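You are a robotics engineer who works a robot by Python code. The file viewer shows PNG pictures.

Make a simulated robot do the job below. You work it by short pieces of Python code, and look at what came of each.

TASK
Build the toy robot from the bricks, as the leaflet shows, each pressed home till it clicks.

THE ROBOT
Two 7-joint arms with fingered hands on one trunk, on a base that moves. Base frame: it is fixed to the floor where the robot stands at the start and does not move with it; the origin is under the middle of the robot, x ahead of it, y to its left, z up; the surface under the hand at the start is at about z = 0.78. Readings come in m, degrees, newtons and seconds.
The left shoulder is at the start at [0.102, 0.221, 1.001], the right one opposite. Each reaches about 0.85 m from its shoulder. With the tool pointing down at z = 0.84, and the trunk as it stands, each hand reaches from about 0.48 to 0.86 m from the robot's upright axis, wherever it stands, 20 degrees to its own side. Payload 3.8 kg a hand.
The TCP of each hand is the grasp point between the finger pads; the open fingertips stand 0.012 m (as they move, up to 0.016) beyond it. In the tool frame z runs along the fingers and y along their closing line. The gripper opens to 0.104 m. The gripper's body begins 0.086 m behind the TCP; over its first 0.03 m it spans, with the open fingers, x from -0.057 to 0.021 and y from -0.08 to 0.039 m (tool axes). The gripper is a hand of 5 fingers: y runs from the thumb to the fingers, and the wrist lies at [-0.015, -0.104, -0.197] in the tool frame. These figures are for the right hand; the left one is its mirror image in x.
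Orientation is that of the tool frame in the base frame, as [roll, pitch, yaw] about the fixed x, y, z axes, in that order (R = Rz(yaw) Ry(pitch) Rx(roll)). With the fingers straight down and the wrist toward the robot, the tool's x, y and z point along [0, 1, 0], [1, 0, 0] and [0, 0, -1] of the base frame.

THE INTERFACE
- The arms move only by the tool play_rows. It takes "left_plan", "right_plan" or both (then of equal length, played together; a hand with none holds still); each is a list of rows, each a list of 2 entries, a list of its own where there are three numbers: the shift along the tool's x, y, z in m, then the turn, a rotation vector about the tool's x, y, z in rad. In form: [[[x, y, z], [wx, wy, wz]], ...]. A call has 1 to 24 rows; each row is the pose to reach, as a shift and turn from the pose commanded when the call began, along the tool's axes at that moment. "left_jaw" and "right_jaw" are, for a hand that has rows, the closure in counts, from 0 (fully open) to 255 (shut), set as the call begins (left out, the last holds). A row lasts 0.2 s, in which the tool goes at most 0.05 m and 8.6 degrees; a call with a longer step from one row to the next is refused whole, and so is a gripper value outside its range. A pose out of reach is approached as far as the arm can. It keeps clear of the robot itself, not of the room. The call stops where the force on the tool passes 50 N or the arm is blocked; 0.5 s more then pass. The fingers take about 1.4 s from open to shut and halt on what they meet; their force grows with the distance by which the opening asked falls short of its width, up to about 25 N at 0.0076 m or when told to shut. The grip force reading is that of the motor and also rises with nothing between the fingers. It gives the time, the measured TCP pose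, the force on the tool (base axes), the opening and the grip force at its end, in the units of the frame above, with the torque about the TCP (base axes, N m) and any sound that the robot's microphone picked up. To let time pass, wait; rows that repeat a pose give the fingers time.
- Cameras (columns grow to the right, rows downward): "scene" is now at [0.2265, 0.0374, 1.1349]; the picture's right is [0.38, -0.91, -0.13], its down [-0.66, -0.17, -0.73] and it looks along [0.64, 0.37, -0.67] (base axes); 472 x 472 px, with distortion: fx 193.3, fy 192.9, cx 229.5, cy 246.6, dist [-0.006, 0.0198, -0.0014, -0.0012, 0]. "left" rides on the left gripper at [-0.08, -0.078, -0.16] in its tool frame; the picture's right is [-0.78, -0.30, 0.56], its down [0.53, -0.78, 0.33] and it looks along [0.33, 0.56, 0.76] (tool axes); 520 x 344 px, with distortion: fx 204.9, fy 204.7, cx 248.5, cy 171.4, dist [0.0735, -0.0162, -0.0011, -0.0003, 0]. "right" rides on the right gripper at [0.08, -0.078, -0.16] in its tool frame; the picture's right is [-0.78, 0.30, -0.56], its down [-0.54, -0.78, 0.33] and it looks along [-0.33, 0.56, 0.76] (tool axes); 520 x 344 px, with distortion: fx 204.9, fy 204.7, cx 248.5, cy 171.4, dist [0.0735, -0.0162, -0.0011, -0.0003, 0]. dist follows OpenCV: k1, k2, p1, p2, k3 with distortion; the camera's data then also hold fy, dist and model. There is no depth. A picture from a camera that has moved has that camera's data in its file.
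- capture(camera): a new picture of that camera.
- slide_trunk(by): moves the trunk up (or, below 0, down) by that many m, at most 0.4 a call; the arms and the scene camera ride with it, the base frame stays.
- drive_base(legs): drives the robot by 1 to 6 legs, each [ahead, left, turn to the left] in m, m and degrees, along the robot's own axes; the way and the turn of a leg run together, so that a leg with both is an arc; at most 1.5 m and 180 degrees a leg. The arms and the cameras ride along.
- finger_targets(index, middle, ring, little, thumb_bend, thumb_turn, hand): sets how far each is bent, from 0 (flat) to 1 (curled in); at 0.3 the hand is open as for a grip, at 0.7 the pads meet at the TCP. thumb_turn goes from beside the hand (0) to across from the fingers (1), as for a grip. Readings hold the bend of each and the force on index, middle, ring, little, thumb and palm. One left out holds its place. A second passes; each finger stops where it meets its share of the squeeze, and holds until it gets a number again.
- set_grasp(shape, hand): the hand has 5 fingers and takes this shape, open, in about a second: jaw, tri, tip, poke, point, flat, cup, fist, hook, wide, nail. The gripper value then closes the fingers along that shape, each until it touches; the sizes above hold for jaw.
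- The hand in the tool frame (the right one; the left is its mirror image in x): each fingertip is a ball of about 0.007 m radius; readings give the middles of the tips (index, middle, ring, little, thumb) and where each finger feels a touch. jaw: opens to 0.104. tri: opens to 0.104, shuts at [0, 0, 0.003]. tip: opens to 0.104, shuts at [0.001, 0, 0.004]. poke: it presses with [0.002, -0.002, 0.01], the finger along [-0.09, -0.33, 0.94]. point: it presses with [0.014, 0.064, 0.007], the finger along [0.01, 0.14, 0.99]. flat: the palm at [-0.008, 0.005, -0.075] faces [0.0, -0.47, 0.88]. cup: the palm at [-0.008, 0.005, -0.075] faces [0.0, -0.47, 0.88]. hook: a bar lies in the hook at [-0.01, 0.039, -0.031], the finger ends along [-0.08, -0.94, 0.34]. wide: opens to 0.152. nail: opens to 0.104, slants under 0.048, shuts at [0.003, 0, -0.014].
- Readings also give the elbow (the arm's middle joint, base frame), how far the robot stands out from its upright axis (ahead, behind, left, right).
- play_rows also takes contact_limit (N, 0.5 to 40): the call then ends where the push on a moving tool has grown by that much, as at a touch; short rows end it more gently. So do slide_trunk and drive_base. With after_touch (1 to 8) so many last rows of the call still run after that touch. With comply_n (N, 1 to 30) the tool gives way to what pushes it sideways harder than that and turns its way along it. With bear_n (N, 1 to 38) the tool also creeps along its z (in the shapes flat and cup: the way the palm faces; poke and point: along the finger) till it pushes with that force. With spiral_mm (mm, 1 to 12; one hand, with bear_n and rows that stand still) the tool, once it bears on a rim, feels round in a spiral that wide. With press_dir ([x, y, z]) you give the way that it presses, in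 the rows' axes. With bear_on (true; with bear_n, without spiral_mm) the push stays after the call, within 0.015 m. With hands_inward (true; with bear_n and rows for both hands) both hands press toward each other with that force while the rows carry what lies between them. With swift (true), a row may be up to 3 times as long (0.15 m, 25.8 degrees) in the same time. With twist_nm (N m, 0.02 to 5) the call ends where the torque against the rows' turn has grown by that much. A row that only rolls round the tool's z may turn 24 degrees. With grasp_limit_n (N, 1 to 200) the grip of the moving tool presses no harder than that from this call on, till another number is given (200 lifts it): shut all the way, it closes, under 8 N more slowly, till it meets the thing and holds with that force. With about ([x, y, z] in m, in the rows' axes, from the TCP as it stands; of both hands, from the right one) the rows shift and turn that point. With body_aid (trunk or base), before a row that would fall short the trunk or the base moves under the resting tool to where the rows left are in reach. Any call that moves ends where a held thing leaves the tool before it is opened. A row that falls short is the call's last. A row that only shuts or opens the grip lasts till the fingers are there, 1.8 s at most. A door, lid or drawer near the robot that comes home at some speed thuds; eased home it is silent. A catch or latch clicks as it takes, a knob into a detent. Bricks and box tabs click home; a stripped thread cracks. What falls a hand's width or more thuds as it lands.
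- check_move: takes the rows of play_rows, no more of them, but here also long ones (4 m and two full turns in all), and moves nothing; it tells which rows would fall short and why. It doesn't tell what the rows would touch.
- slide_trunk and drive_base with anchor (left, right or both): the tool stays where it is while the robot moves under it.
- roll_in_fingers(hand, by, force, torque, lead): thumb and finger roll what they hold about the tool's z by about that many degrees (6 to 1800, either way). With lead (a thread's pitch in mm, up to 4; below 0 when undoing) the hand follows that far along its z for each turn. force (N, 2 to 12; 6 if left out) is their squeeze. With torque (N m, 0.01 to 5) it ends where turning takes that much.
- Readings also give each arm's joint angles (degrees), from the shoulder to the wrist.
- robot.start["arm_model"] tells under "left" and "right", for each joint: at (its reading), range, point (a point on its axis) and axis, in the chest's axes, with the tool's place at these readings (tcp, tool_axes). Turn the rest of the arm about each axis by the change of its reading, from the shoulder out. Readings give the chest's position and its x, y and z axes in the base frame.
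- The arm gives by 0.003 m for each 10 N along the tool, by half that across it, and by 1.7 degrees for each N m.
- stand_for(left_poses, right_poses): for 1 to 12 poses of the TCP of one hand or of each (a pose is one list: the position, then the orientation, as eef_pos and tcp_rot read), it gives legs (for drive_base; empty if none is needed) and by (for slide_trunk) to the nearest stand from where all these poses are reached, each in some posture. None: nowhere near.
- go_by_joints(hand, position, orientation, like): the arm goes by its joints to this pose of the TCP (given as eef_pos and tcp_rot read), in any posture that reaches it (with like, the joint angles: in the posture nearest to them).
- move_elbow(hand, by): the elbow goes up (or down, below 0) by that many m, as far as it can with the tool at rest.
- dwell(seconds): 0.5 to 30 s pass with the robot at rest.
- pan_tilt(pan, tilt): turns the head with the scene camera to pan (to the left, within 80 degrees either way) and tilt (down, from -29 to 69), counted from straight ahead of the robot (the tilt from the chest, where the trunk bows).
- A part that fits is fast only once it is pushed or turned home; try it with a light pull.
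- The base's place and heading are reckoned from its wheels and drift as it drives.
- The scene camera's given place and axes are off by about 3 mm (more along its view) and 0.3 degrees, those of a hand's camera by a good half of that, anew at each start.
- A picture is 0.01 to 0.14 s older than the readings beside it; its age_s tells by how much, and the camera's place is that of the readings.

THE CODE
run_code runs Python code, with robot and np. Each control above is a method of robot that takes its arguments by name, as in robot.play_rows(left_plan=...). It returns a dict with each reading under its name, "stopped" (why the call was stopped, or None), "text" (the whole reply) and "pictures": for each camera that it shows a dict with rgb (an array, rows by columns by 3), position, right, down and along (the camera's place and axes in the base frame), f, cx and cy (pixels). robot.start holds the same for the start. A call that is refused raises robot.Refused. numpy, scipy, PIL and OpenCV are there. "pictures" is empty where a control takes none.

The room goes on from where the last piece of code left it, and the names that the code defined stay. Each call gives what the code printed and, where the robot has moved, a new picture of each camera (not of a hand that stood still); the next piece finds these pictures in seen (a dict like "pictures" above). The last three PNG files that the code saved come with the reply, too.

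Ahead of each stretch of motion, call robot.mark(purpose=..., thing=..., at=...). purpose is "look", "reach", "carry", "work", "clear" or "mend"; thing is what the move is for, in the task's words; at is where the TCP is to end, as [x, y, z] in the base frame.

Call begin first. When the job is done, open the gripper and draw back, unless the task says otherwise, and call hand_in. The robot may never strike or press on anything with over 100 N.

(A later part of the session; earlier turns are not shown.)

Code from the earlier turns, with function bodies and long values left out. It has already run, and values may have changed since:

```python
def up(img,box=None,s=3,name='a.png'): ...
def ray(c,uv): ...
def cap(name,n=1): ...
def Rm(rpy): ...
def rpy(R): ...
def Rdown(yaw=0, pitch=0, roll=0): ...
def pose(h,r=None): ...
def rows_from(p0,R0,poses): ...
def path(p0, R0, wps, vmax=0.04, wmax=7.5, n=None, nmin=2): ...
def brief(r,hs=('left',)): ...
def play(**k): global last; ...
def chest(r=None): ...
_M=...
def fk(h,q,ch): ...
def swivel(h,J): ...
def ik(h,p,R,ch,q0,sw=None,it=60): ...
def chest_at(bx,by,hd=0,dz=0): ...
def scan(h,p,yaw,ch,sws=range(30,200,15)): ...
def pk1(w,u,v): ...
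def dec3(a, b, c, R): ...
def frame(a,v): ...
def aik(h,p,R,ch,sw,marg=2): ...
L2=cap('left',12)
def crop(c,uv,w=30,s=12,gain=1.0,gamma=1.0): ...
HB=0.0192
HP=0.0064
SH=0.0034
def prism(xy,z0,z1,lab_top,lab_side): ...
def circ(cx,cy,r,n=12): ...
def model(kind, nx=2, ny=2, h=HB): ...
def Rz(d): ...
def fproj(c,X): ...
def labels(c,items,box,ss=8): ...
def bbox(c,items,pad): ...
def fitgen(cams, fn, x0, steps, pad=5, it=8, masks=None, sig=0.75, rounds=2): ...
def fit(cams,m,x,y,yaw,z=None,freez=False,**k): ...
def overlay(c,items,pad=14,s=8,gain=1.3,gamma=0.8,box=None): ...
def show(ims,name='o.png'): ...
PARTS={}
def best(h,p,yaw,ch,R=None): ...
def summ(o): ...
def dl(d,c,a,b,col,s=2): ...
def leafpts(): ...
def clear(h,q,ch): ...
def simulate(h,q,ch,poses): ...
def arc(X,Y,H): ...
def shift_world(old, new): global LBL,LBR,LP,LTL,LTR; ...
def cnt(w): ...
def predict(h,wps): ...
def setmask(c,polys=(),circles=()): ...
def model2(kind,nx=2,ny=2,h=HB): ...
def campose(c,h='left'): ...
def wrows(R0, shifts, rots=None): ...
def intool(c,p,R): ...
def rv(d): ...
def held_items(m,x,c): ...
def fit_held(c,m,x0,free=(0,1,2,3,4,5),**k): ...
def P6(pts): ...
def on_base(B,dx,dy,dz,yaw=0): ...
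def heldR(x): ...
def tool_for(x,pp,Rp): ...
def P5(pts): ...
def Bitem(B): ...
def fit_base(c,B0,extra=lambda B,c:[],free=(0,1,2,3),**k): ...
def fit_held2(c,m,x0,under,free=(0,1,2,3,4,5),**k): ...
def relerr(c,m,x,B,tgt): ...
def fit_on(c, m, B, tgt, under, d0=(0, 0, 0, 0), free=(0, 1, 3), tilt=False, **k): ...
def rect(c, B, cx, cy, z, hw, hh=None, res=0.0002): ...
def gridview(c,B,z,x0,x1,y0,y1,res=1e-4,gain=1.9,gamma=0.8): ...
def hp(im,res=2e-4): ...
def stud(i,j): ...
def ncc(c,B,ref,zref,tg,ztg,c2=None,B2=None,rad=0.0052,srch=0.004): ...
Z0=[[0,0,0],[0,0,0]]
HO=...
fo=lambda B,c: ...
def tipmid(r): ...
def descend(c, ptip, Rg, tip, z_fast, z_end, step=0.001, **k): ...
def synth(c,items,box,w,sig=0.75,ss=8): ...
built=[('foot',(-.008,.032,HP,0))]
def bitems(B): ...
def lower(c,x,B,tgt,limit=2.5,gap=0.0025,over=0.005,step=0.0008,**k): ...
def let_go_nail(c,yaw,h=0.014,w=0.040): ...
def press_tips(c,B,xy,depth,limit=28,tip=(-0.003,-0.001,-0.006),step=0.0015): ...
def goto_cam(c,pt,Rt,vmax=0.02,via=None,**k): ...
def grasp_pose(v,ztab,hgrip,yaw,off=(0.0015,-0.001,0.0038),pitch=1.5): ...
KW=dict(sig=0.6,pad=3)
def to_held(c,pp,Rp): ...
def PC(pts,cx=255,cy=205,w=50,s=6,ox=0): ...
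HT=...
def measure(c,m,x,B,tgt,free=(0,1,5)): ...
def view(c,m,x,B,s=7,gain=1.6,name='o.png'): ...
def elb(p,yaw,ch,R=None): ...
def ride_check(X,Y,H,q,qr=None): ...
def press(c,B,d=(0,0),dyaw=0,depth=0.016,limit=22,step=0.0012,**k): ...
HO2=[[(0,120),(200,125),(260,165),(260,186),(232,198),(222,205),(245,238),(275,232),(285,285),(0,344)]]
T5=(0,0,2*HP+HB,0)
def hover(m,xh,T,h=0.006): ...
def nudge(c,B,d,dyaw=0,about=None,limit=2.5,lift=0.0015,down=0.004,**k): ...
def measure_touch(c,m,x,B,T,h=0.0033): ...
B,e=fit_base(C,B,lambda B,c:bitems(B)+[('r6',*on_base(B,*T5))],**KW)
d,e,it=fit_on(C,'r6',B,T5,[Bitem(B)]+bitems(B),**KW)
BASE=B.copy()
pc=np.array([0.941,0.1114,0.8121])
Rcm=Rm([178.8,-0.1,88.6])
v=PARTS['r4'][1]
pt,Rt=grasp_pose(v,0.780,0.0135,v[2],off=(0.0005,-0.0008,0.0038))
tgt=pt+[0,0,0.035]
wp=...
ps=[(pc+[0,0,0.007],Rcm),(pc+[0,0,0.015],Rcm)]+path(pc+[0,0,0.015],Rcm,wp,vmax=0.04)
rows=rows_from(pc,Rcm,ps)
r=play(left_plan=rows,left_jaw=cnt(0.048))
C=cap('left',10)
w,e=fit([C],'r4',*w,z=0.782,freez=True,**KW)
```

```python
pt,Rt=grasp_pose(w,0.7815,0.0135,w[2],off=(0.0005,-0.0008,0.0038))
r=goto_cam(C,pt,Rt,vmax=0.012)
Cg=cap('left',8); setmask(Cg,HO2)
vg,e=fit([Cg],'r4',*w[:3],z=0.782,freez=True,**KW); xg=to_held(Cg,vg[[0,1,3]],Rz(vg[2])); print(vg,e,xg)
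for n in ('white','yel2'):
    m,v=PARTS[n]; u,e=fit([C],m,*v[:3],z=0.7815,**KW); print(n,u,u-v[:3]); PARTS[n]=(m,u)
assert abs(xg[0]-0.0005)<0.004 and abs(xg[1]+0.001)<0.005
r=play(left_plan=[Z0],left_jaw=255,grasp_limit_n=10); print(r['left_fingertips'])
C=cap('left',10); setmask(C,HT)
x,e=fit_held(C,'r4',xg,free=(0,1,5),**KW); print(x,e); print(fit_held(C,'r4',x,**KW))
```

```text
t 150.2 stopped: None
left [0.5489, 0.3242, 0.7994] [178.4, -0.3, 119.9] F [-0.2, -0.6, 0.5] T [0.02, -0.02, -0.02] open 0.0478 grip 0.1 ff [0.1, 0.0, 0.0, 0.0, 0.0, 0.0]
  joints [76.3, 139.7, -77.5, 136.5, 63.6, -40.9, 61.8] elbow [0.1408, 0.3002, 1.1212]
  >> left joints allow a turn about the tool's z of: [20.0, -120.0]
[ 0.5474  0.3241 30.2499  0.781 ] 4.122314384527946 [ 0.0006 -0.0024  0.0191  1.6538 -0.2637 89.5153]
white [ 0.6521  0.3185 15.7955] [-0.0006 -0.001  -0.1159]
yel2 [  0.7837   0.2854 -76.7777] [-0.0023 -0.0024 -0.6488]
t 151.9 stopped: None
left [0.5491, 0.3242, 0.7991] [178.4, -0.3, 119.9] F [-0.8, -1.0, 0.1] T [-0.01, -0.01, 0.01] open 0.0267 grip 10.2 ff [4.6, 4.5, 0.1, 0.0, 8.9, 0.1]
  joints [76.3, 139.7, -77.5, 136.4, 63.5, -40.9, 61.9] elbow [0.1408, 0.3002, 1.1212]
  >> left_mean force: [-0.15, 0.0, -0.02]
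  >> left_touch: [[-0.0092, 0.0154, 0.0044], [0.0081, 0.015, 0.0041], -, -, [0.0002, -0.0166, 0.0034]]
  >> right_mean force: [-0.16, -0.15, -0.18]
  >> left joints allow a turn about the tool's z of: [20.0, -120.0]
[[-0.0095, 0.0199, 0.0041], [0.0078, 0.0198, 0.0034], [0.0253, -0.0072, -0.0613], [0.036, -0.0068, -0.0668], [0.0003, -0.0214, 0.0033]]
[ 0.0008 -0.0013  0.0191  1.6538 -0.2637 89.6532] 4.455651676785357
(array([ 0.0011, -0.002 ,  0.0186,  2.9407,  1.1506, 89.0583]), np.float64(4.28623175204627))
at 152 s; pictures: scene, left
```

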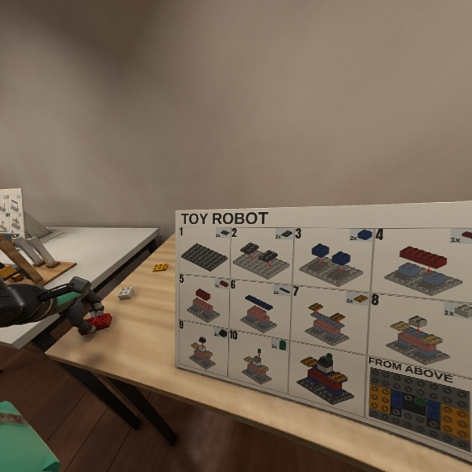

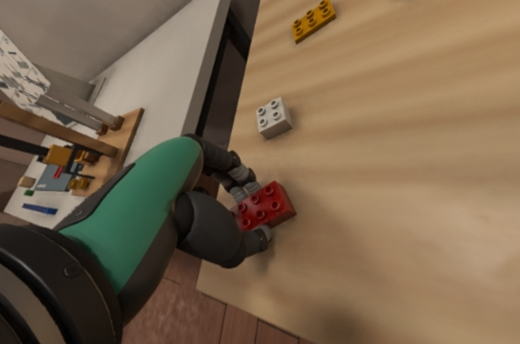

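```python
xh=x; T6=(0,0,2*HP+2*HB,0)
pt,Rt=hover('r4',xh,T6); print(pt,rpy(Rt))
p,R=campose(C)
via=[(p+[0.008,0.003,0.04],R),(np.array([0.65,0.335,0.875]),Rdown(24,1.5)),(np.array([0.82,0.26,0.895]),Rdown(8,1.5)),(pt+[-0.012,0.015,0.028],Rdown(-2,1.5)),(pt+[0,0,0.009],Rt)]
predict('left',via+[(pt,Rt)])
robot.mark(purpose='carry',thing='short red brick',at=list(pt-[0,0,0.008]))
r=goto_cam(C,pt,Rt,vmax=0.038,via=via); print(r['left_fingertips'],clear('left',r['left_joint angles'],chest()))
C=cap('left',12); setmask(C,HT); print(campose(C)[0])
B,x2,er=measure(C,'r4',xh,BASE,T6); view(C,'r4',x2,B,s=9)
x6,e=fit_held2(C,'r4',x2,[Bitem(B)]+bitems(B),**KW); print(x6,e,relerr(C,'r4',x6,B,T6))
```

```text
[0.9389 0.1108 0.8612] [178.3462  -0.2636  85.9557]
ok True min gaps [208. 160. 129.  68.  96. 135. 113. 199.] q end [ 89.  42. -40.  58.  49. -73.  11.] swivel 51
t 155.5 stopped: None
left [0.94, 0.1113, 0.8602] [178.3, -0.2, 86.1] F [0.2, 0.9, 0.6] T [0.02, -0.01, -0.05] open 0.0262 grip 10.3 ff [4.4, 4.4, 0.0, 0.0, 8.6, 0.0]
  joints [89.2, 41.8, -40.5, 57.7, 49.2, -72.8, 10.8] elbow [0.5225, 0.1905, 0.9542]
  >> left_touch: [[-0.0091, 0.0154, 0.0037], [0.0083, 0.0155, 0.0044], -, -, [-0.0003, -0.0171, 0.0029]]
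  >> left joints allow a turn about the tool's z of: [40.0, -70.0]
[[-0.0087, 0.0189, 0.004], [0.0089, 0.0191, 0.0036], [0.0247, -0.0048, -0.065], [0.0374, -0.0056, -0.0703], [0.0003, -0.0214, 0.0033]] [0.2101 0.162  0.1315 0.0694 0.0979 0.1437 0.1615 0.236 ]
[0.9384 0.1111 0.8615]
B [ 0.9361  0.1125 -2.8865  0.7824] 3.88 held [ 1.0108 -1.9007 19.132   1.6538 -0.2637 89.3994] 3.49 
  err mm [ 1.1174 -0.2263  8.6614] deg [-0.1406 -0.1992 -0.518 ]
[ 0.0013 -0.0023  0.0187  2.5087  0.7797 89.0505] 3.398656600107648 (array([0.7119, 0.0423, 9.0437]), array([ 0.9173,  0.6372, -0.1512]))
at 156 s; pictures: scene, left, o.png
```

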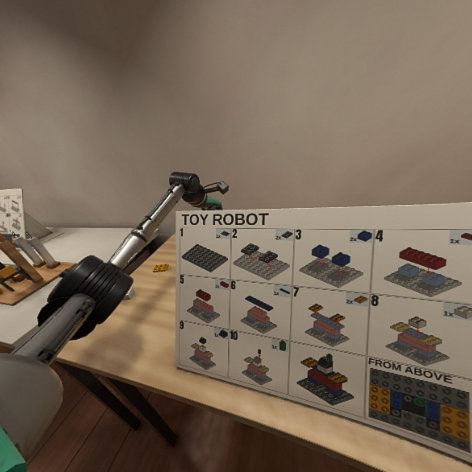

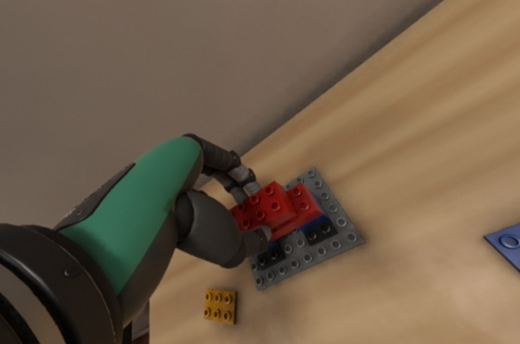

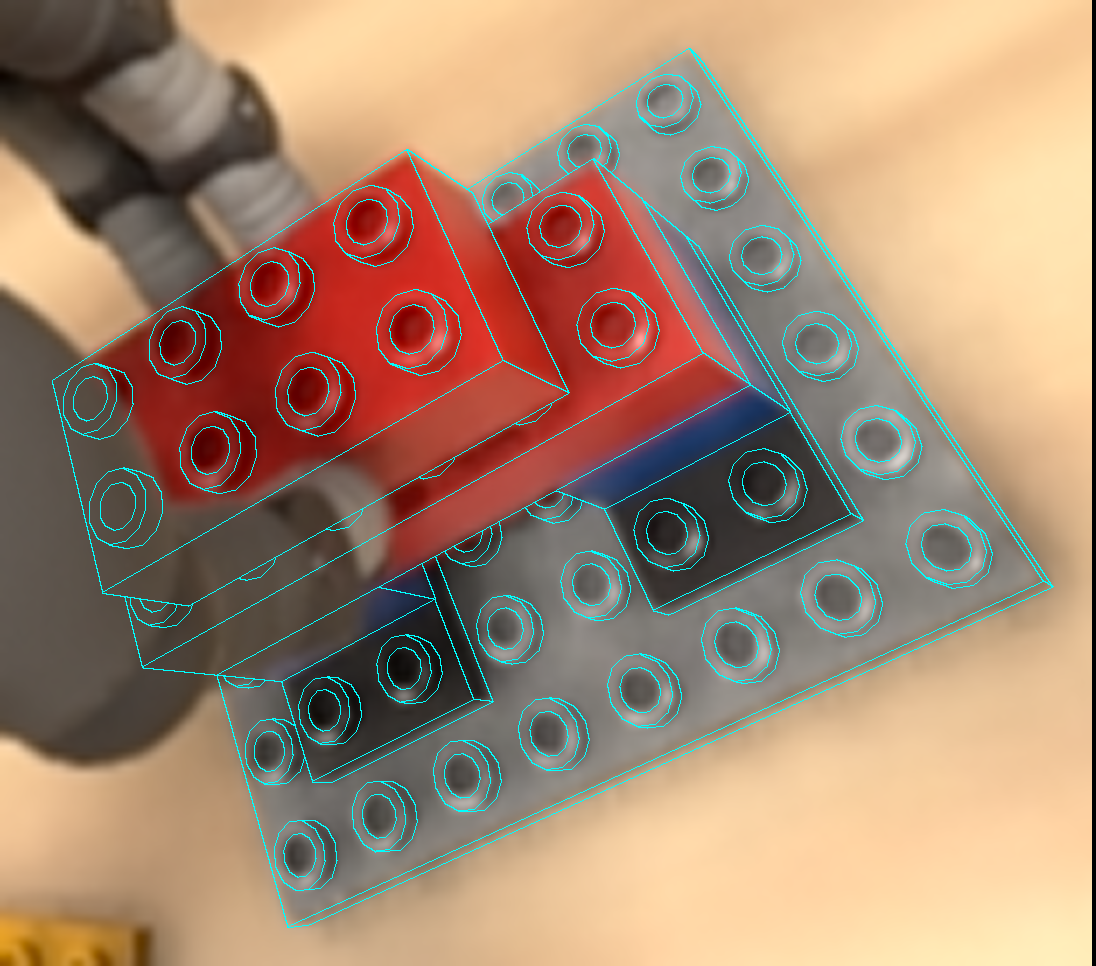

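```python
def lower2(c,x,B,er,gain=0.75,limit=2.5,gap=0.002,over=0.005,step=0.0008,**k):
    p,R=campose(c); lat=-gain*Rz(B[2])@[er[0][0],er[0][1],0]/1000; h=er[0][2]/1000-SH; dy=-er[1][2]; n=max(2,int(np.ceil((h-gap)/0.003))); ps=[]
    ds=[(h-gap)*i/n for i in range(1,n+1)]+list(np.arange(h-gap+1.5*step,h+over,step))
    for i,dd in enumerate(ds):
        f=min(1,(i+1)/max(1,n-1)); Rn=Rz(dy*f)@R; ps.append((p+lat*f+R@x[:3]-Rn@x[:3]+[0,0,-dd],Rn))
    return play(left_plan=rows_from(p,R,ps[:24]),contact_limit=limit,**k)
robot.mark(purpose='work',thing='short red brick',at=[0.939,0.111,0.851])
r=lower2(C,x2,B,er,0.6); C=cap('left',12); setmask(C,HT)
B,x2,d=measure_touch(C,'r4',x2,B,T6)
```

```text
t 158.2 stopped: stopped in row 10 (left hand): the force on the tool changed by as much as was asked; the commanded pose now lies on the row's line, as far along as the tool got
left [0.939, 0.1124, 0.8519] [178.1, -0.1, 86.6] F [-0.9, 1.6, 1.7] T [0.02, 0.03, -0.03] open 0.0262 grip 9.9 ff [4.6, 4.5, 0.0, 0.1, 9.0, 0.1]
  joints [88.2, 42.1, -40.5, 58.5, 48.8, -72.3, 11.8] elbow [0.519, 0.1941, 0.9527]
  >> left_touch: [[-0.0086, 0.0144, 0.0033], [0.0081, 0.0156, 0.0038], -, -, [0.0002, -0.0165, 0.003]]
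  >> left joints allow a turn about the tool's z of: [40.0, -70.0]
  >> stopped in row 10 (left hand): the force on the tool changed by as much as was asked; the commanded pose now lies on the row's line, as far along as the tool got
B [ 0.9381  0.1126 -2.9914  0.7819] 3.81 held [ 1.0976 -1.786  19.132   1.6538 -0.2637 89.607 ] 3.29 
  err mm [0.3838 0.2892 2.0779] deg [-0.0691 -0.2183 -0.0537]
  level at 3.3 mm [-0.3514 -0.2396  3.3     0.0032  0.      0.    ] 3.31
at 158 s; pictures: scene, left
```

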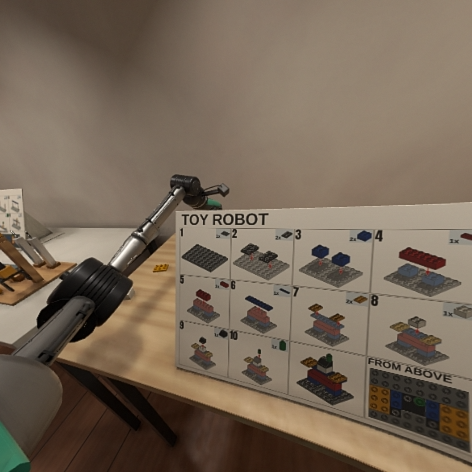

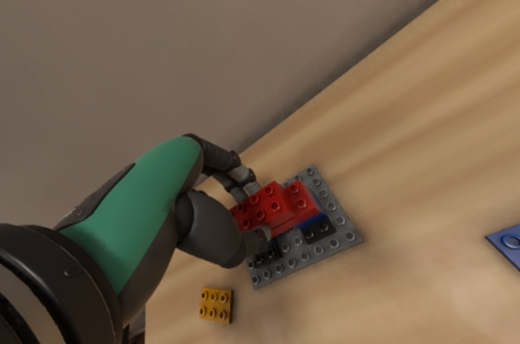

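```python
def seated(c,m,T,B):
    B,e=fit_base(c,B,lambda B,c:bitems(B)+[(m,*on_base(B,*T))],**KW)
    d,e,it=fit_on(c,m,B,T,[Bitem(B)]+bitems(B),**KW); print(B,'offset if seated',d*[1000,1000,1000,1,1,1],round(e,2)); return B,d
pc,Rcm=pose('left')
r=press(C,B,depth=0.021,limit=26,step=0.0015,grasp_limit_n=200); print(r['left_fingertips']); pc=pc-[0,0,0.021]
C=cap('left',12); setmask(C,HT); B,d=seated(C,'r4',T6,B)
```

```text
t 161.3 stopped: None
left [0.9384, 0.1122, 0.8491] [177.3, -0.1, 86.5] F [-0.8, 0.5, 21.7] T [0.01, 0.03, -0.01] open 0.0232 grip 25.6 ff [14.0, 14.5, 0.1, 0.0, 28.1, 0.0]
  joints [86.7, 42.4, -40.0, 59.0, 48.7, -70.6, 11.9] elbow [0.5164, 0.196, 0.9441]
  >> left_touch: [[-0.0087, 0.0152, 0.0042], [0.0103, 0.016, 0.0028], -, -, [0.0007, -0.0167, 0.0032]]
  >> left joints allow a turn about the tool's z of: [40.0, -70.0]
  >> heard: click
[[-0.0087, 0.0189, 0.004], [0.0101, 0.0192, 0.0025], [0.027, -0.0046, -0.065], [0.0374, -0.0056, -0.0703], [-0.0003, -0.0212, 0.0034]]
[ 0.9368  0.1114 -3.0171  0.7809] offset if seated [-0.4992 -0.0436  0.      0.1464  0.      0.    ] 3.12
at 161 s; pictures: scene, right, left
```

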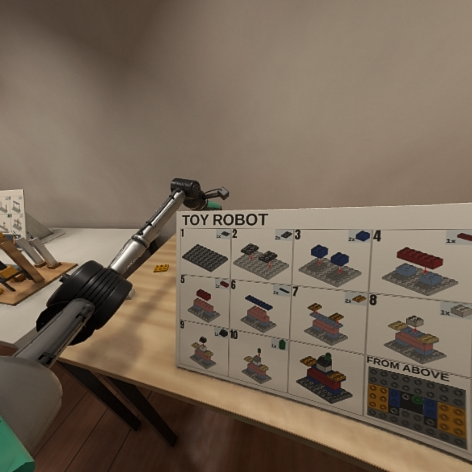

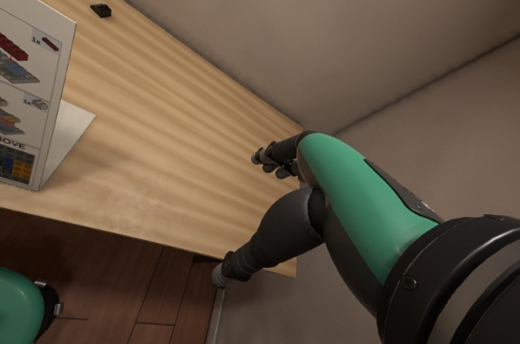

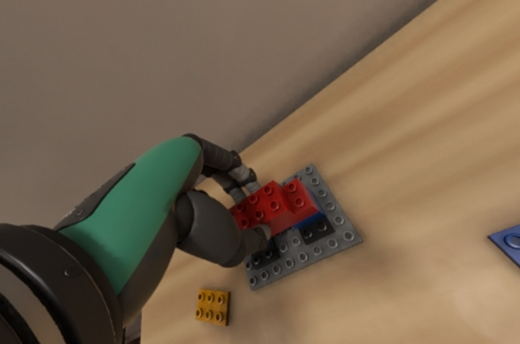

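```python
built.append(('r4',T6)); BASE=B.copy(); BASE[3]=0.782
LT4=[('p8',[.84,-.08,.774],-3),('p8pl',[.938,.112,.86],-3),('y1',[.903,.238,.774],-26),('y2',[.784,.285,.774],13),('yplL',[.933,.16,.865],-93),('yplR',[.928,.064,.865],-93),('wh-74',[.652,.3185,.797],-74),('wh16',[.652,.3185,.797],16),('wh-120',[.652,.3185,.797],-164),('slp',[.968,-.25,.79],-26),('top87',[.938,.112,.895],87),('gr-90',[.7605,.1935,.79],-90),('gr-45',[.7605,.1935,.79],-45),('gr0',[.7605,.1935,.79],0)]
print(' '*18+''.join('%-8s'%t[0] for t in LT4))
for bx in (0.22,0.25,0.28,0.3):
  for by in (0.0,0.04,0.075):
    for hd in (-15,-22,-30):
        ch=chest_at(bx,by,hd); print('%.2f %5.2f %4d  '%(bx,by,hd),''.join(summ(best('left',p,y,ch)) for n,p,y in LT4))
```

```text
p8      p8pl    y1      y2      yplL    yplR    wh-74   wh16    wh-120  slp     top87   gr-90   gr-45   gr0     
0.22  0.00  -15    64@ 60 145@ 60 145@ 60 143@ 50 145@ 60 145@ 60 145@ 60    --   145@100    --    81@120 145@ 60 102@ 60  60@ 60 
0.22  0.00  -22    64@ 60 119@ 60 119@ 60 119@ 60 119@ 60 119@ 60 119@ 60    --   119@100  -6@ 50 100@120 119@ 60 102@ 60  60@ 70 
0.22  0.00  -30    64@ 60  91@ 60  91@ 50  91@ 60  91@ 60  91@ 60    --      --    91@100  28@ 70  91@120  91@ 60  91@ 60    --   
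0.22  0.04  -15    64@ 60 147@ 60 167@ 60 143@ 60 167@ 60 167@ 60 167@ 60    --   167@ 90    --    81@120 167@ 60 102@ 60  60@ 60 
0.22  0.04  -22    64@ 60 140@ 60 140@ 60 140@ 70 140@ 60 140@ 60 140@ 60    --   140@100    --   106@120 140@ 60 102@ 50  60@ 60 
0.22  0.04  -30    64@ 60 110@ 60 110@ 50 110@ 60 110@ 60 110@ 60    --      --   110@100  15@ 50 110@120 110@ 70 102@ 60    --   
0.22  0.07  -15    64@ 60 147@ 60 189@ 60 143@ 60 189@ 60 181@ 60 189@ 60    --   189@ 90    --    75@120 186@ 60 102@ 60  60@ 60 
0.22  0.07  -22    64@ 60 147@ 60 162@ 60 143@ 50 162@ 60 162@ 60 162@ 60    --   162@ 90    --   108@120 162@ 60 102@ 60  60@ 60 
0.22  0.07  -30    64@ 60 131@ 60 131@ 60 131@ 60 131@ 60 131@ 60    --      --   131@ 90 -17@ 50 129@120 131@ 50 102@ 60    --   
0.25  0.00  -15    64@ 60 123@ 60 123@ 60 123@ 70 123@ 60 123@ 60 123@ 60    --   123@100  -9@ 50 112@120 123@ 60 102@ 50  60@ 60 
0.25  0.00  -22    64@ 60  96@ 60  96@ 60  96@ 60  96@ 60  96@ 60  96@ 80    --    96@100  33@ 50  96@120  96@ 50  96@ 60    --   
0.25  0.00  -30    64@ 60  67@ 60  67@ 60  67@ 70  67@ 60  67@ 60    --      --    67@100  34@100  67@120  67@ 60  67@ 60    --   
0.25  0.04  -15    64@ 60 147@ 60 147@ 60 143@ 50 147@ 60 147@ 60 147@ 60    --   147@ 90    --   117@120 147@ 60 102@ 60  60@ 60 
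0.25  0.04  -22    64@ 60 119@ 60 119@ 60 119@ 60 119@ 60 119@ 60 119@ 70    --   119@100   8@ 50 119@120 119@ 60 102@ 60    --   
0.25  0.04  -30    64@ 60  89@ 60  89@ 70  89@ 60  89@ 60  89@ 60    --      --    89@100  46@ 70  89@120  89@ 60  89@ 60    --   
0.25  0.07  -15    64@ 60 147@ 60 171@ 60 143@ 60 171@ 60 171@ 60 171@ 60    --   171@ 90    --   113@130 171@ 60 102@ 60  60@ 60 
0.25  0.07  -22    64@ 60 144@ 60 144@ 60 143@ 70 144@ 60 144@ 60 144@ 70    --   144@ 90    --   135@130 144@ 60 102@ 50    --   
0.25  0.07  -30    64@ 60 112@ 60 112@ 50    --   112@ 60 112@ 60    --      --   112@ 90  33@ 60 112@120 112@ 70 102@ 60    --   
0.28  0.00  -15    64@ 60 102@ 60 102@ 60 102@ 60 102@ 60 102@ 60 102@ 60    --   102@100  33@ 50 102@120 102@ 60 102@ 70    --   
0.28  0.00  -22    64@ 60  75@ 60  75@ 50    --    75@ 60  75@ 60    --      --    75@100  43@ 90  75@120  75@ 70  75@ 60    --   
0.28  0.00  -30    45@ 60  45@ 60  45@ 60    --    45@ 60  45@ 60    --      --    45@100  30@140    --    45@ 60  45@ 80    --   
0.28  0.04  -15    64@ 60 128@ 60 128@ 60 128@ 70 128@ 60 128@ 60 128@ 60    --   128@ 90   1@ 50 128@120 128@ 60 102@ 50    --   
0.28  0.04  -22    64@ 60 101@ 60 101@ 60    --   101@ 60 101@ 60    --      --   101@100  51@ 60 101@120 101@ 50 101@ 60    --   
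0.28  0.04  -30    64@ 60  69@ 60  69@ 60    --    69@ 60  69@ 60    --      --    69@100  50@100  69@120  69@ 60    --      --   
0.28  0.07  -15    64@ 60 147@ 60 154@ 60    --   154@ 60 154@ 60 154@ 60    --   154@ 90    --   144@130 154@ 60 102@ 60    --   
0.28  0.07  -22    64@ 60 127@ 60 127@ 60    --   127@ 60 127@ 60    --      --   127@ 90  23@ 60 127@130 127@ 60    --      --   
0.28  0.07  -30    64@ 60  95@ 60  95@ 70    --    95@ 60  95@ 60    --      --    95@ 90  67@ 80  95@120  95@ 60    --      --   
0.30  0.00  -15    64@ 60  88@ 60  88@ 60    --    88@ 60  88@ 60  88@ 70    --    88@100  51@ 80  88@120  88@ 60  88@ 60    --   
0.30  0.00  -22    61@ 60  61@ 60  61@ 50    --    61@ 60  61@ 60    --      --    61@100  43@100  61@120  61@ 60    --      --   
0.30  0.00  -30    30@ 60  30@ 60  30@ 60    --    30@ 60  30@ 60    --      --    30@100  28@ 90    --    30@ 60    --      --   
0.30  0.04  -15    64@ 60 116@ 60 116@ 60    --   116@ 60 116@ 60 116@ 70    --   116@ 90  34@ 60 116@120 116@ 60    --      --   
0.30  0.04  -22    64@ 60  89@ 60  89@ 50    --    89@ 60  89@ 60    --      --    89@100  62@ 80  89@120  89@ 70    --      --   
0.30  0.04  -30    57@ 60  57@ 60  57@ 60    --    57@ 60  57@ 60    --      --    57@100  51@ 90  57@120  57@ 60    --      --   
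0.30  0.07  -15    64@ 60 144@ 60 144@ 60    --   144@ 60 144@ 60    --      --   144@ 90    --   144@130 144@ 60    --      --   
0.30  0.07  -22    64@ 60 116@ 60 116@ 60    --   116@ 60 116@ 60    --      --   116@ 90  54@ 60 116@130 116@ 50    --      --   
0.30  0.07  -30    64@ 60  84@ 60  84@ 60    --    84@ 60  84@ 60    --      --    84@ 90  70@ 90  84@120  84@ 60    --      --
at 161 s; pictures: none, as the robot has not moved
```

```python
def feas(p,yaw,ch,sws=(50,60,70,80,90)):
    o=[]
    for sw in sws:
        for q in aik('left',np.array(p),Rdown(yaw),ch,sw,0):
            if q[0]>-60 and abs(q[4])<160 and q[5]<0: 
                rg=_M['left'][5]; o.append((min((q-rg[:,0]).min(),(rg[:,1]-q).min()),clear('left',q,ch).min()*1000,q[3])); break
    return np.round(max(o,key=lambda t:min(t[0],12)*10+t[1])).astype(int).tolist() if o else None
for bx in (0.255,0.27,0.285):
  for by in (-0.02,0.0,0.02):
    for hd in (-13,-16,-19,-22):
        ch=chest_at(bx,by,hd); a=[feas([.968,-.25,.79],-26,ch),feas([.784,.285,.774],13,ch),feas([.652,.3185,.797],-74,ch,(60,80,100,120)),feas([.938,.112,.895],87,ch,(110,120,130,140)),feas([.7605,.1935,.79],-90,ch)]
        if all(a) and a[0][1]>35: print(bx,by,hd,a)
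```

```text
0.255 -0.02 -22 [[41, 36, 62], [6, 83, 138], [15, 83, 124], [8, 83, 80], [21, 83, 117]]
0.255 0.0 -22 [[33, 38, 57], [4, 92, 140], [16, 92, 128], [7, 92, 78], [25, 92, 119]]
0.27 -0.02 -19 [[36, 39, 62], [4, 82, 140], [15, 82, 126], [7, 82, 81], [25, 82, 119]]
0.27 0.0 -19 [[29, 41, 56], [3, 93, 141], [14, 93, 130], [9, 93, 79], [23, 93, 121]]
0.27 0.0 -22 [[38, 42, 62], [2, 82, 142], [14, 82, 130], [7, 82, 83], [22, 82, 122]]
0.27 0.02 -22 [[32, 46, 56], [0, 94, 144], [11, 94, 133], [7, 93, 81], [20, 94, 124]]
0.285 -0.02 -13 [[23, 38, 56], [4, 94, 140], [15, 94, 129], [13, 94, 78], [24, 94, 120]]
0.285 -0.02 -16 [[32, 42, 62], [2, 83, 142], [15, 83, 129], [9, 83, 82], [23, 83, 121]]
0.285 -0.02 -19 [[38, 38, 67], [2, 71, 142], [14, 71, 128], [7, 71, 86], [22, 71, 122]]
0.285 0.0 -16 [[25, 45, 56], [1, 94, 143], [12, 94, 132], [11, 94, 80], [21, 94, 123]]
at 161 s; pictures: none, as the robot has not moved
```

```python
robot.mark(purpose='clear',thing='short red brick',at=[0.925,0.10,0.90])
ps=[(pc+[0,0,0.007],Rcm),(pc+[0,0,0.015],Rcm)]+path(pc+[0,0,0.015],Rcm,[(np.array([0.938,0.111,0.882]),Rcm),(np.array([0.925,0.10,0.905]),Rdown(-3,1))],vmax=0.025)
r=play(left_plan=rows_from(pc,Rcm,ps),left_jaw=cnt(0.048))
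leg=arc(0.265,-0.005,-20); print(leg)
robot.mark(purpose='reach',thing='long blue plate',at=[0.84,-0.08,0.774])
last=robot.drive_base(legs=[leg],anchor='left'); brief(last); print(last['robot x, y, heading'],clear('left',last['left_joint angles'],chest()))
last=robot.set_grasp(shape='nail',hand='left')
C=cap('left',10); HWIDE=[[(0,120),(200,125),(250,150),(250,185),(235,215),(295,265),(295,298),(0,344)]]; setmask(C,HWIDE); up(C['rgb'],None,2.5,'l.png')
B,e=fit_base(C,BASE,lambda B,c:bitems(B),sig=1.2,pad=4); B,e=fit_base(C,B,lambda B,c:bitems(B),**KW); print(B,B-BASE,e); view(C,None,None,B,s=9)
```

```text
t 162.8 stopped: None
left [0.9233, 0.1009, 0.907] [179.3, -0.1, 87.1] F [0.1, 0.5, -0.3] T [0.0, -0.01, 0.03] open 0.048 grip 0.0 ff [0.0, 0.0, 0.0, 0.0, 0.0, 0.0]
  joints [92.7, 41.6, -39.4, 61.2, 48.0, -80.3, 13.6] elbow [0.5262, 0.1893, 0.9672]
  >> left joints allow a turn about the tool's z of: [40.0, -70.0]
[0.10283022088897803, 0.16484370993709369, -8.4]
t 167.2 stopped: None
left [0.9268, 0.1047, 0.9055] [179.2, 0.0, 87.0] F [1.0, -0.1, -0.5] T [-0.03, -0.01, -0.01] open 0.048 grip 0.0 ff [0.0, 0.0, 0.0, 0.0, 0.1, 0.1]
  joints [73.6, 62.5, -32.4, 112.2, 53.2, -95.8, 47.5] elbow [0.6531, 0.3608, 0.9441]
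[0.2704, -0.0036, -20.0] [0.0934 0.1346 0.1646 0.233  0.1622 0.1404 0.1561 0.212 ]
[ 0.9391  0.1126 -3.1165  0.7815] [ 0.0024  0.0012 -0.0994 -0.0005] 3.7263110188570185
at 168 s; pictures: scene, right, left, l.png, o.png
```

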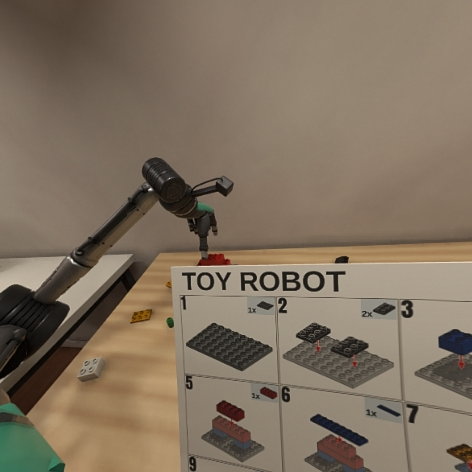

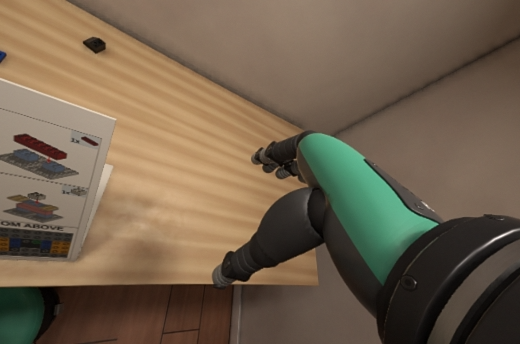

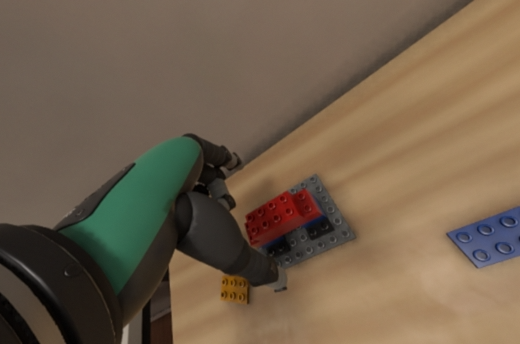

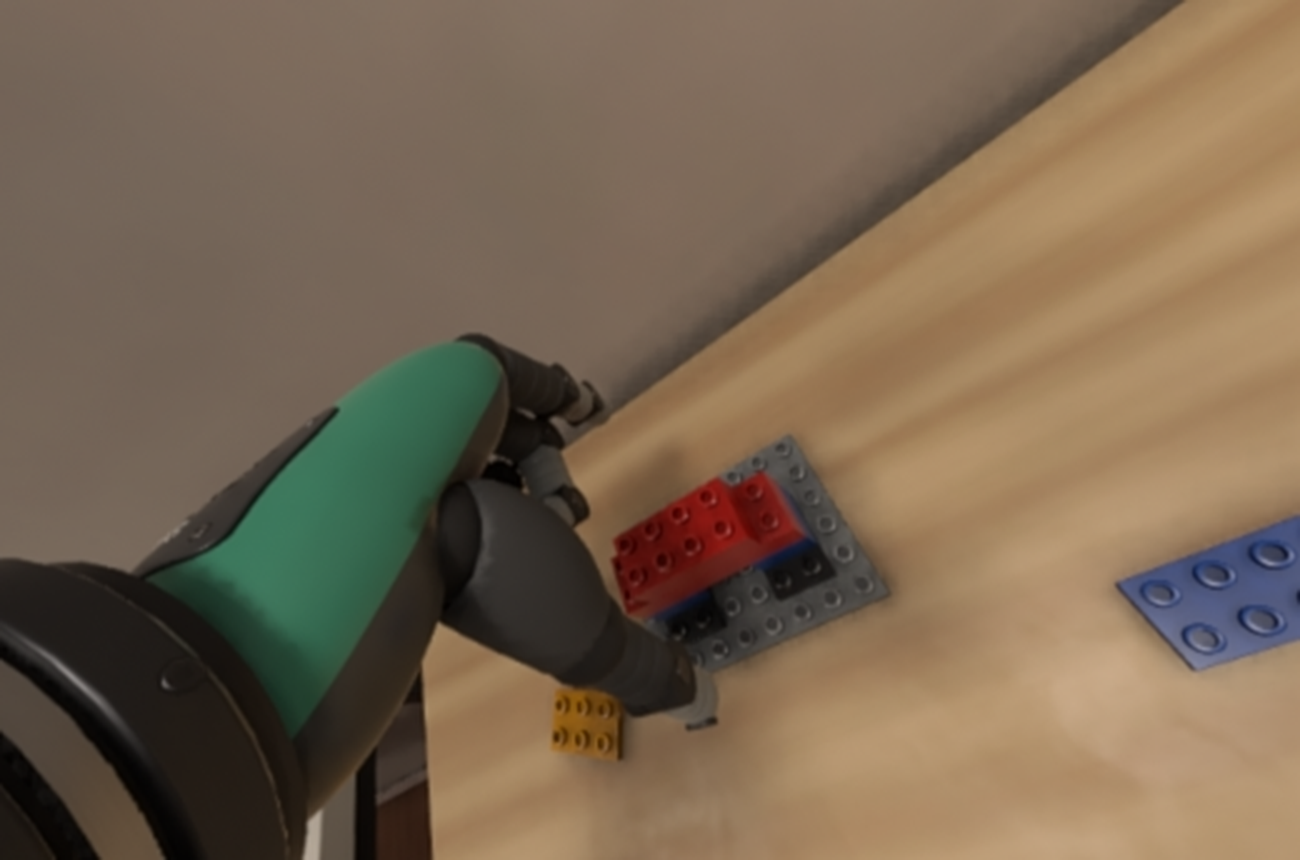

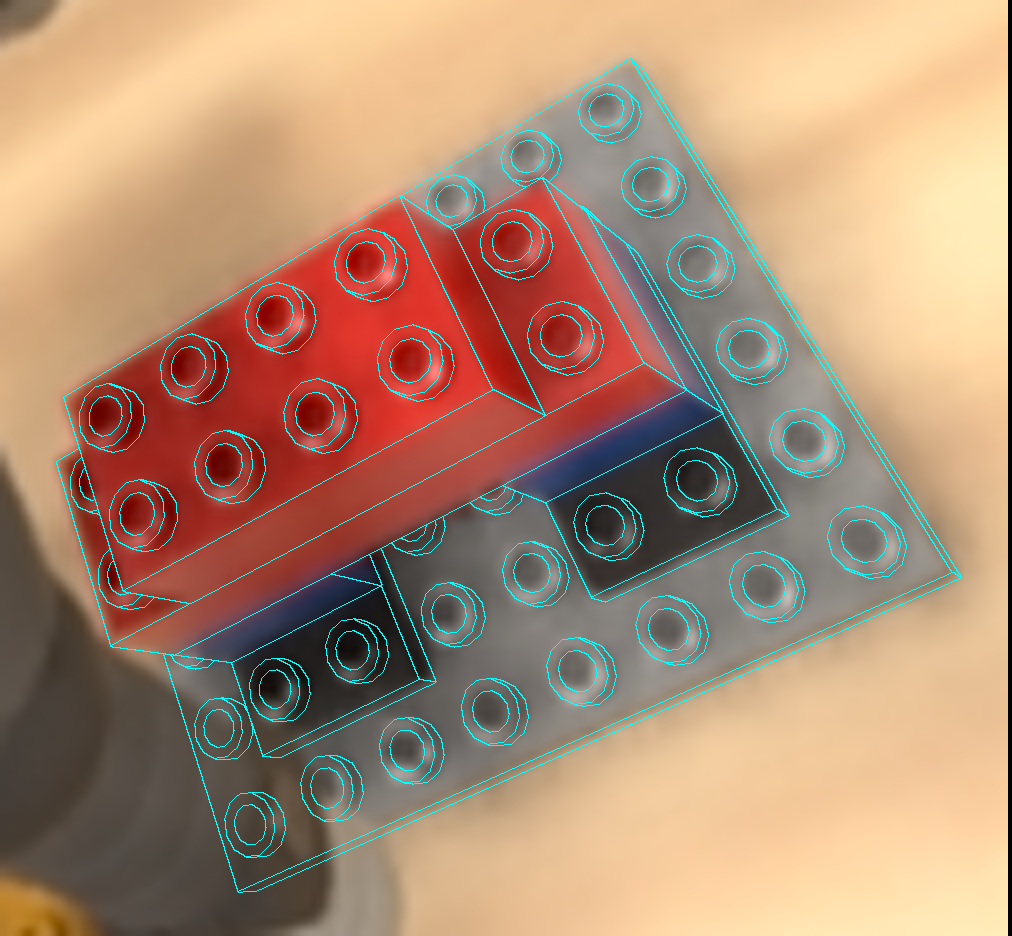

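```python
for uv in ((392,118.5),(416,77)):
    d=ray(L2,uv)[0]; print('strut',L2['position']+d*(-0.018-L2['position'][1])/d[1])
d=ray(L2,(416,77))[0]; s1=L2['position']+d*(-0.018-L2['position'][1])/d[1]; s0=np.array([0.675,-0.019,0.785]); s2=s0+(s1-s0)*(1.03-s0[2])/(s1[2]-s0[2]); s2[0]=max(s2[0],0.635); print(s2)
STR=np.vstack([s0+(s2-s0)*np.linspace(0,1,20)[:,None]+[dx,dy,0] for dx,dy in ((0,0),(-0.007,-0.25))])
LP=np.vstack([leafpts(),STR]); BASE=B.copy()
v,e=fit([C],'p8',0.841,-0.079,-3,z=0.7815,pad=4,sig=1.0); v,e=fit([C],'p8',*v,z=0.7815,**KW); print(v,e)
tgt=np.array([v[0],v[1],0.806]); Rt=Rdown(v[2],0.7)
via=[(np.array([0.905,0.0,0.885]),Rdown(-3,0.7)),(np.array([0.855,-0.07,0.828]),Rt)]
predict('left',via+[(tgt,Rt),(tgt-[0,0,0.032],Rt)])
```

```text
strut [ 0.6731 -0.018   0.7859]
strut [ 0.6437 -0.018   0.8963]
[ 0.635  -0.0168  1.03  ]
[ 0.8385 -0.081  -3.1668] 6.003613079698959
ok True min gaps [ 93.  99. 129. 147.  56.  42.  62. 101.] q end [  71.   37.  -56.  117.   28. -101.   72.] swivel 60
at 168 s; pictures: none, as the robot has not moved
```

```python
r=goto_cam(C,tgt,Rt,vmax=0.035,via=via,left_jaw=cnt(0.043)); print(r['left_fingertips'],clear('left',r['left_joint angles'],chest()))
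C=cap('left',10); setmask(C,HO)
v,e=fit([C],'p8',*v,z=0.782,pad=4,sig=1.0); v,e=fit([C],'p8',*v,z=0.782,freez=True,**KW); print(v,e,intool(C,v[[0,1,3]],Rz(v[2]))[0])
show([overlay(C,[('p8',v[[0,1,3]],Rz(v[2]))],14,7)])
```

```text
t 170.2 stopped: None
left [0.8362, -0.0803, 0.8022] [179.2, 0.0, 87.0] F [-0.3, -0.4, -0.6] T [-0.01, -0.02, 0.0] open 0.043 grip 0.0 ff [0.0, 0.1, 0.0, 0.0, 0.0, 0.0]
  joints [72.9, 36.4, -53.5, 117.8, 30.4, -105.4, 71.2] elbow [0.6923, 0.2421, 0.8761]
  >> left joints allow a turn about the tool's z of: [230.0, -100.0]
[[-0.0005, 0.0293, -0.0125], [0.0093, -0.004, -0.0469], [0.0247, -0.007, -0.0547], [0.0356, -0.0088, -0.0619], [-0.0008, -0.0292, -0.0154]] [0.0935 0.0994 0.1294 0.1471 0.0583 0.0431 0.0631 0.1028]
[ 0.8389 -0.0805 -3.3144  0.7802] 3.667403579390384 [0.0012 0.0006 0.023 ]
at 170 s; pictures: scene, left, o.png
```

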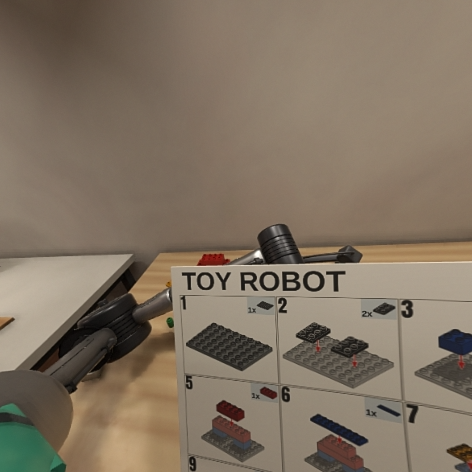

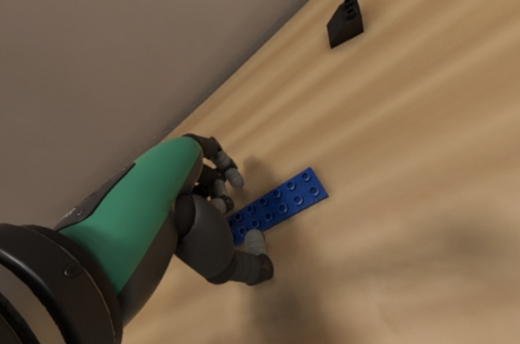

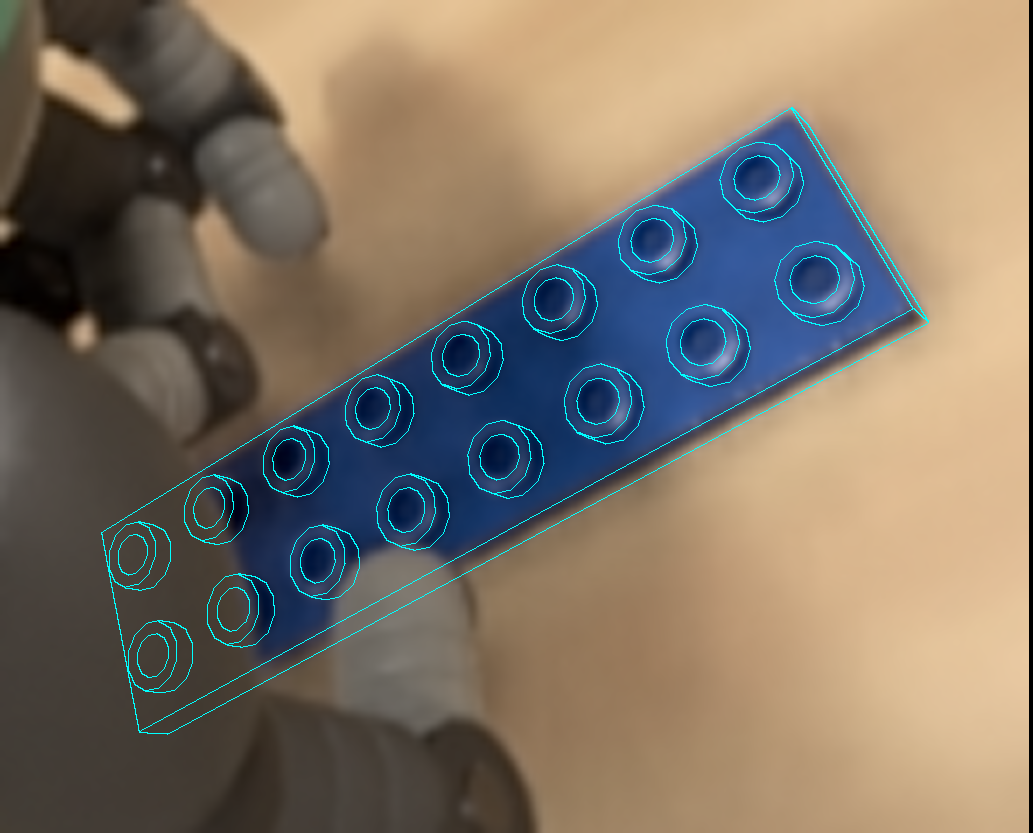

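```python
def elbow_low(q,ch):
    p,T,J,A=fk('left',q,ch); a=A[3]; return J[3][2]-(0.047*abs(a[2])+0.057*np.sqrt(1-a[2]**2))-0.78
pg=np.array([0.8365,-0.080,0.773]); ch=chest()
q,ok=ik('left',pg,Rt,ch,last['left_joint angles']); print('pred',q.round(),fk('left',q,ch)[2][3],elbow_low(q,ch),swivel('left',fk('left',q,ch)[2]))
for sw in (55,60,65,70,75,80,90):
    for q in aik('left',pg,Rt,ch,sw,0)[:1]: print(sw,q.round(),fk('left',q,ch)[2][3],round(elbow_low(q,ch),3),(clear('left',q,ch)*1000).round())
```

```text
pred [  70.   37.  -55.  117.   28. -102.   72.] [0.6833 0.2507 0.8677] 0.018135754918971347 59.73797042575736
55 [  66.   35.  -51.  117.   24. -103.   69.] [0.6751 0.2431 0.8506] -0.001 [ 93.  99. 129. 146.  52.  39.  59.  99.]
60 [  70.   38.  -56.  117.   28. -102.   72.] [0.6838 0.251  0.8687] 0.019 [ 93. 103. 133. 152.  54.  39.  59.  99.]
65 [  75.   40.  -61.  117.   32. -100.   76.] [0.6916 0.2576 0.8878] 0.041 [ 93. 105. 135. 156.  56.  39.  59.  99.]
70 [ 80.  42. -67. 117.  35. -97.  79.] [0.6983 0.2628 0.9076] 0.063 [ 93. 108. 138. 159.  58.  39.  59.  99.]
75 [ 86.  43. -73. 117.  38. -95.  83.] [0.7041 0.2666 0.9281] 0.087 [ 93. 110. 140. 160.  59.  39.  59.  99.]
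80 [ 92.  44. -79. 117.  41. -92.  86.] [0.7087 0.2689 0.9491] 0.112 [ 93. 112. 142. 159.  60.  39.  59.  99.]
90 [105.  45. -93. 117.  47. -87.  92.] [0.7146 0.269  0.9918] 0.159 [ 93. 115. 145. 153.  62.  39.  59.  99.]
at 170 s; pictures: none, as the robot has not moved
```

```python
last=robot.move_elbow(hand='left',by=0.035); brief(last)
C=cap('left',8); setmask(C,HO)
v,e=fit([C],'p8',*v[:3],z=v[3],freez=True,**KW); print(v,e,intool(C,v[[0,1,3]],Rz(v[2]))[0])
r=descend(C,[v[0],v[1],0],Rdown(v[2],0.7),[0.0005,-0.0005,-0.006],0.020,0.034,contact_limit=3); print(r['left_fingertips'])
Cg=cap('left',6); up(Cg['rgb'],(190,130,360,300),6,'l.png')
```

```text
t 171.1 stopped: None
left [0.8364, -0.0807, 0.8024] [179.2, 0.0, 87.0] F [0.6, -0.4, -0.7] T [-0.02, 0.0, 0.0] open 0.043 grip 0.0 ff [0.0, 0.0, 0.0, 0.0, 0.0, 0.0]
  joints [81.0, 40.3, -62.2, 117.6, 36.7, -101.7, 77.0] elbow [0.704, 0.255, 0.9085]
[ 0.8391 -0.0803 -3.1941  0.78  ] 3.868580633200972 [0.0017 0.0007 0.0234]
t 174.9 stopped: stopped in row 16 (left hand): the force on the tool changed by as much as was asked; the commanded pose now lies on the row's line, as far along as the tool got
left [0.84, -0.0799, 0.7743] [179.2, 0.0, 87.0] F [0.4, 0.0, 1.8] T [0.02, -0.03, 0.04] open 0.0424 grip 0.1 ff [0.8, 0.0, 0.0, 0.0, 1.1, 0.1]
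  joints [77.8, 41.1, -63.7, 117.0, 33.6, -98.4, 77.5] elbow [0.6987, 0.2589, 0.8979]
  >> left_touch: [[-0.0052, 0.0249, -0.0062], -, -, -, [0.0019, -0.0247, -0.0073]]
  >> left joints allow a turn about the tool's z of: [230.0, -100.0]
  >> stopped in row 16 (left hand): the force on the tool changed by as much as was asked; the commanded pose now lies on the row's line, as far along as the tool got
[[-0.0012, 0.0283, -0.0134], [0.0093, -0.004, -0.0469], [0.0247, -0.007, -0.0547], [0.0356, -0.0088, -0.0619], [-0.0008, -0.0292, -0.0154]]
at 175 s; pictures: scene, left, l.png
```

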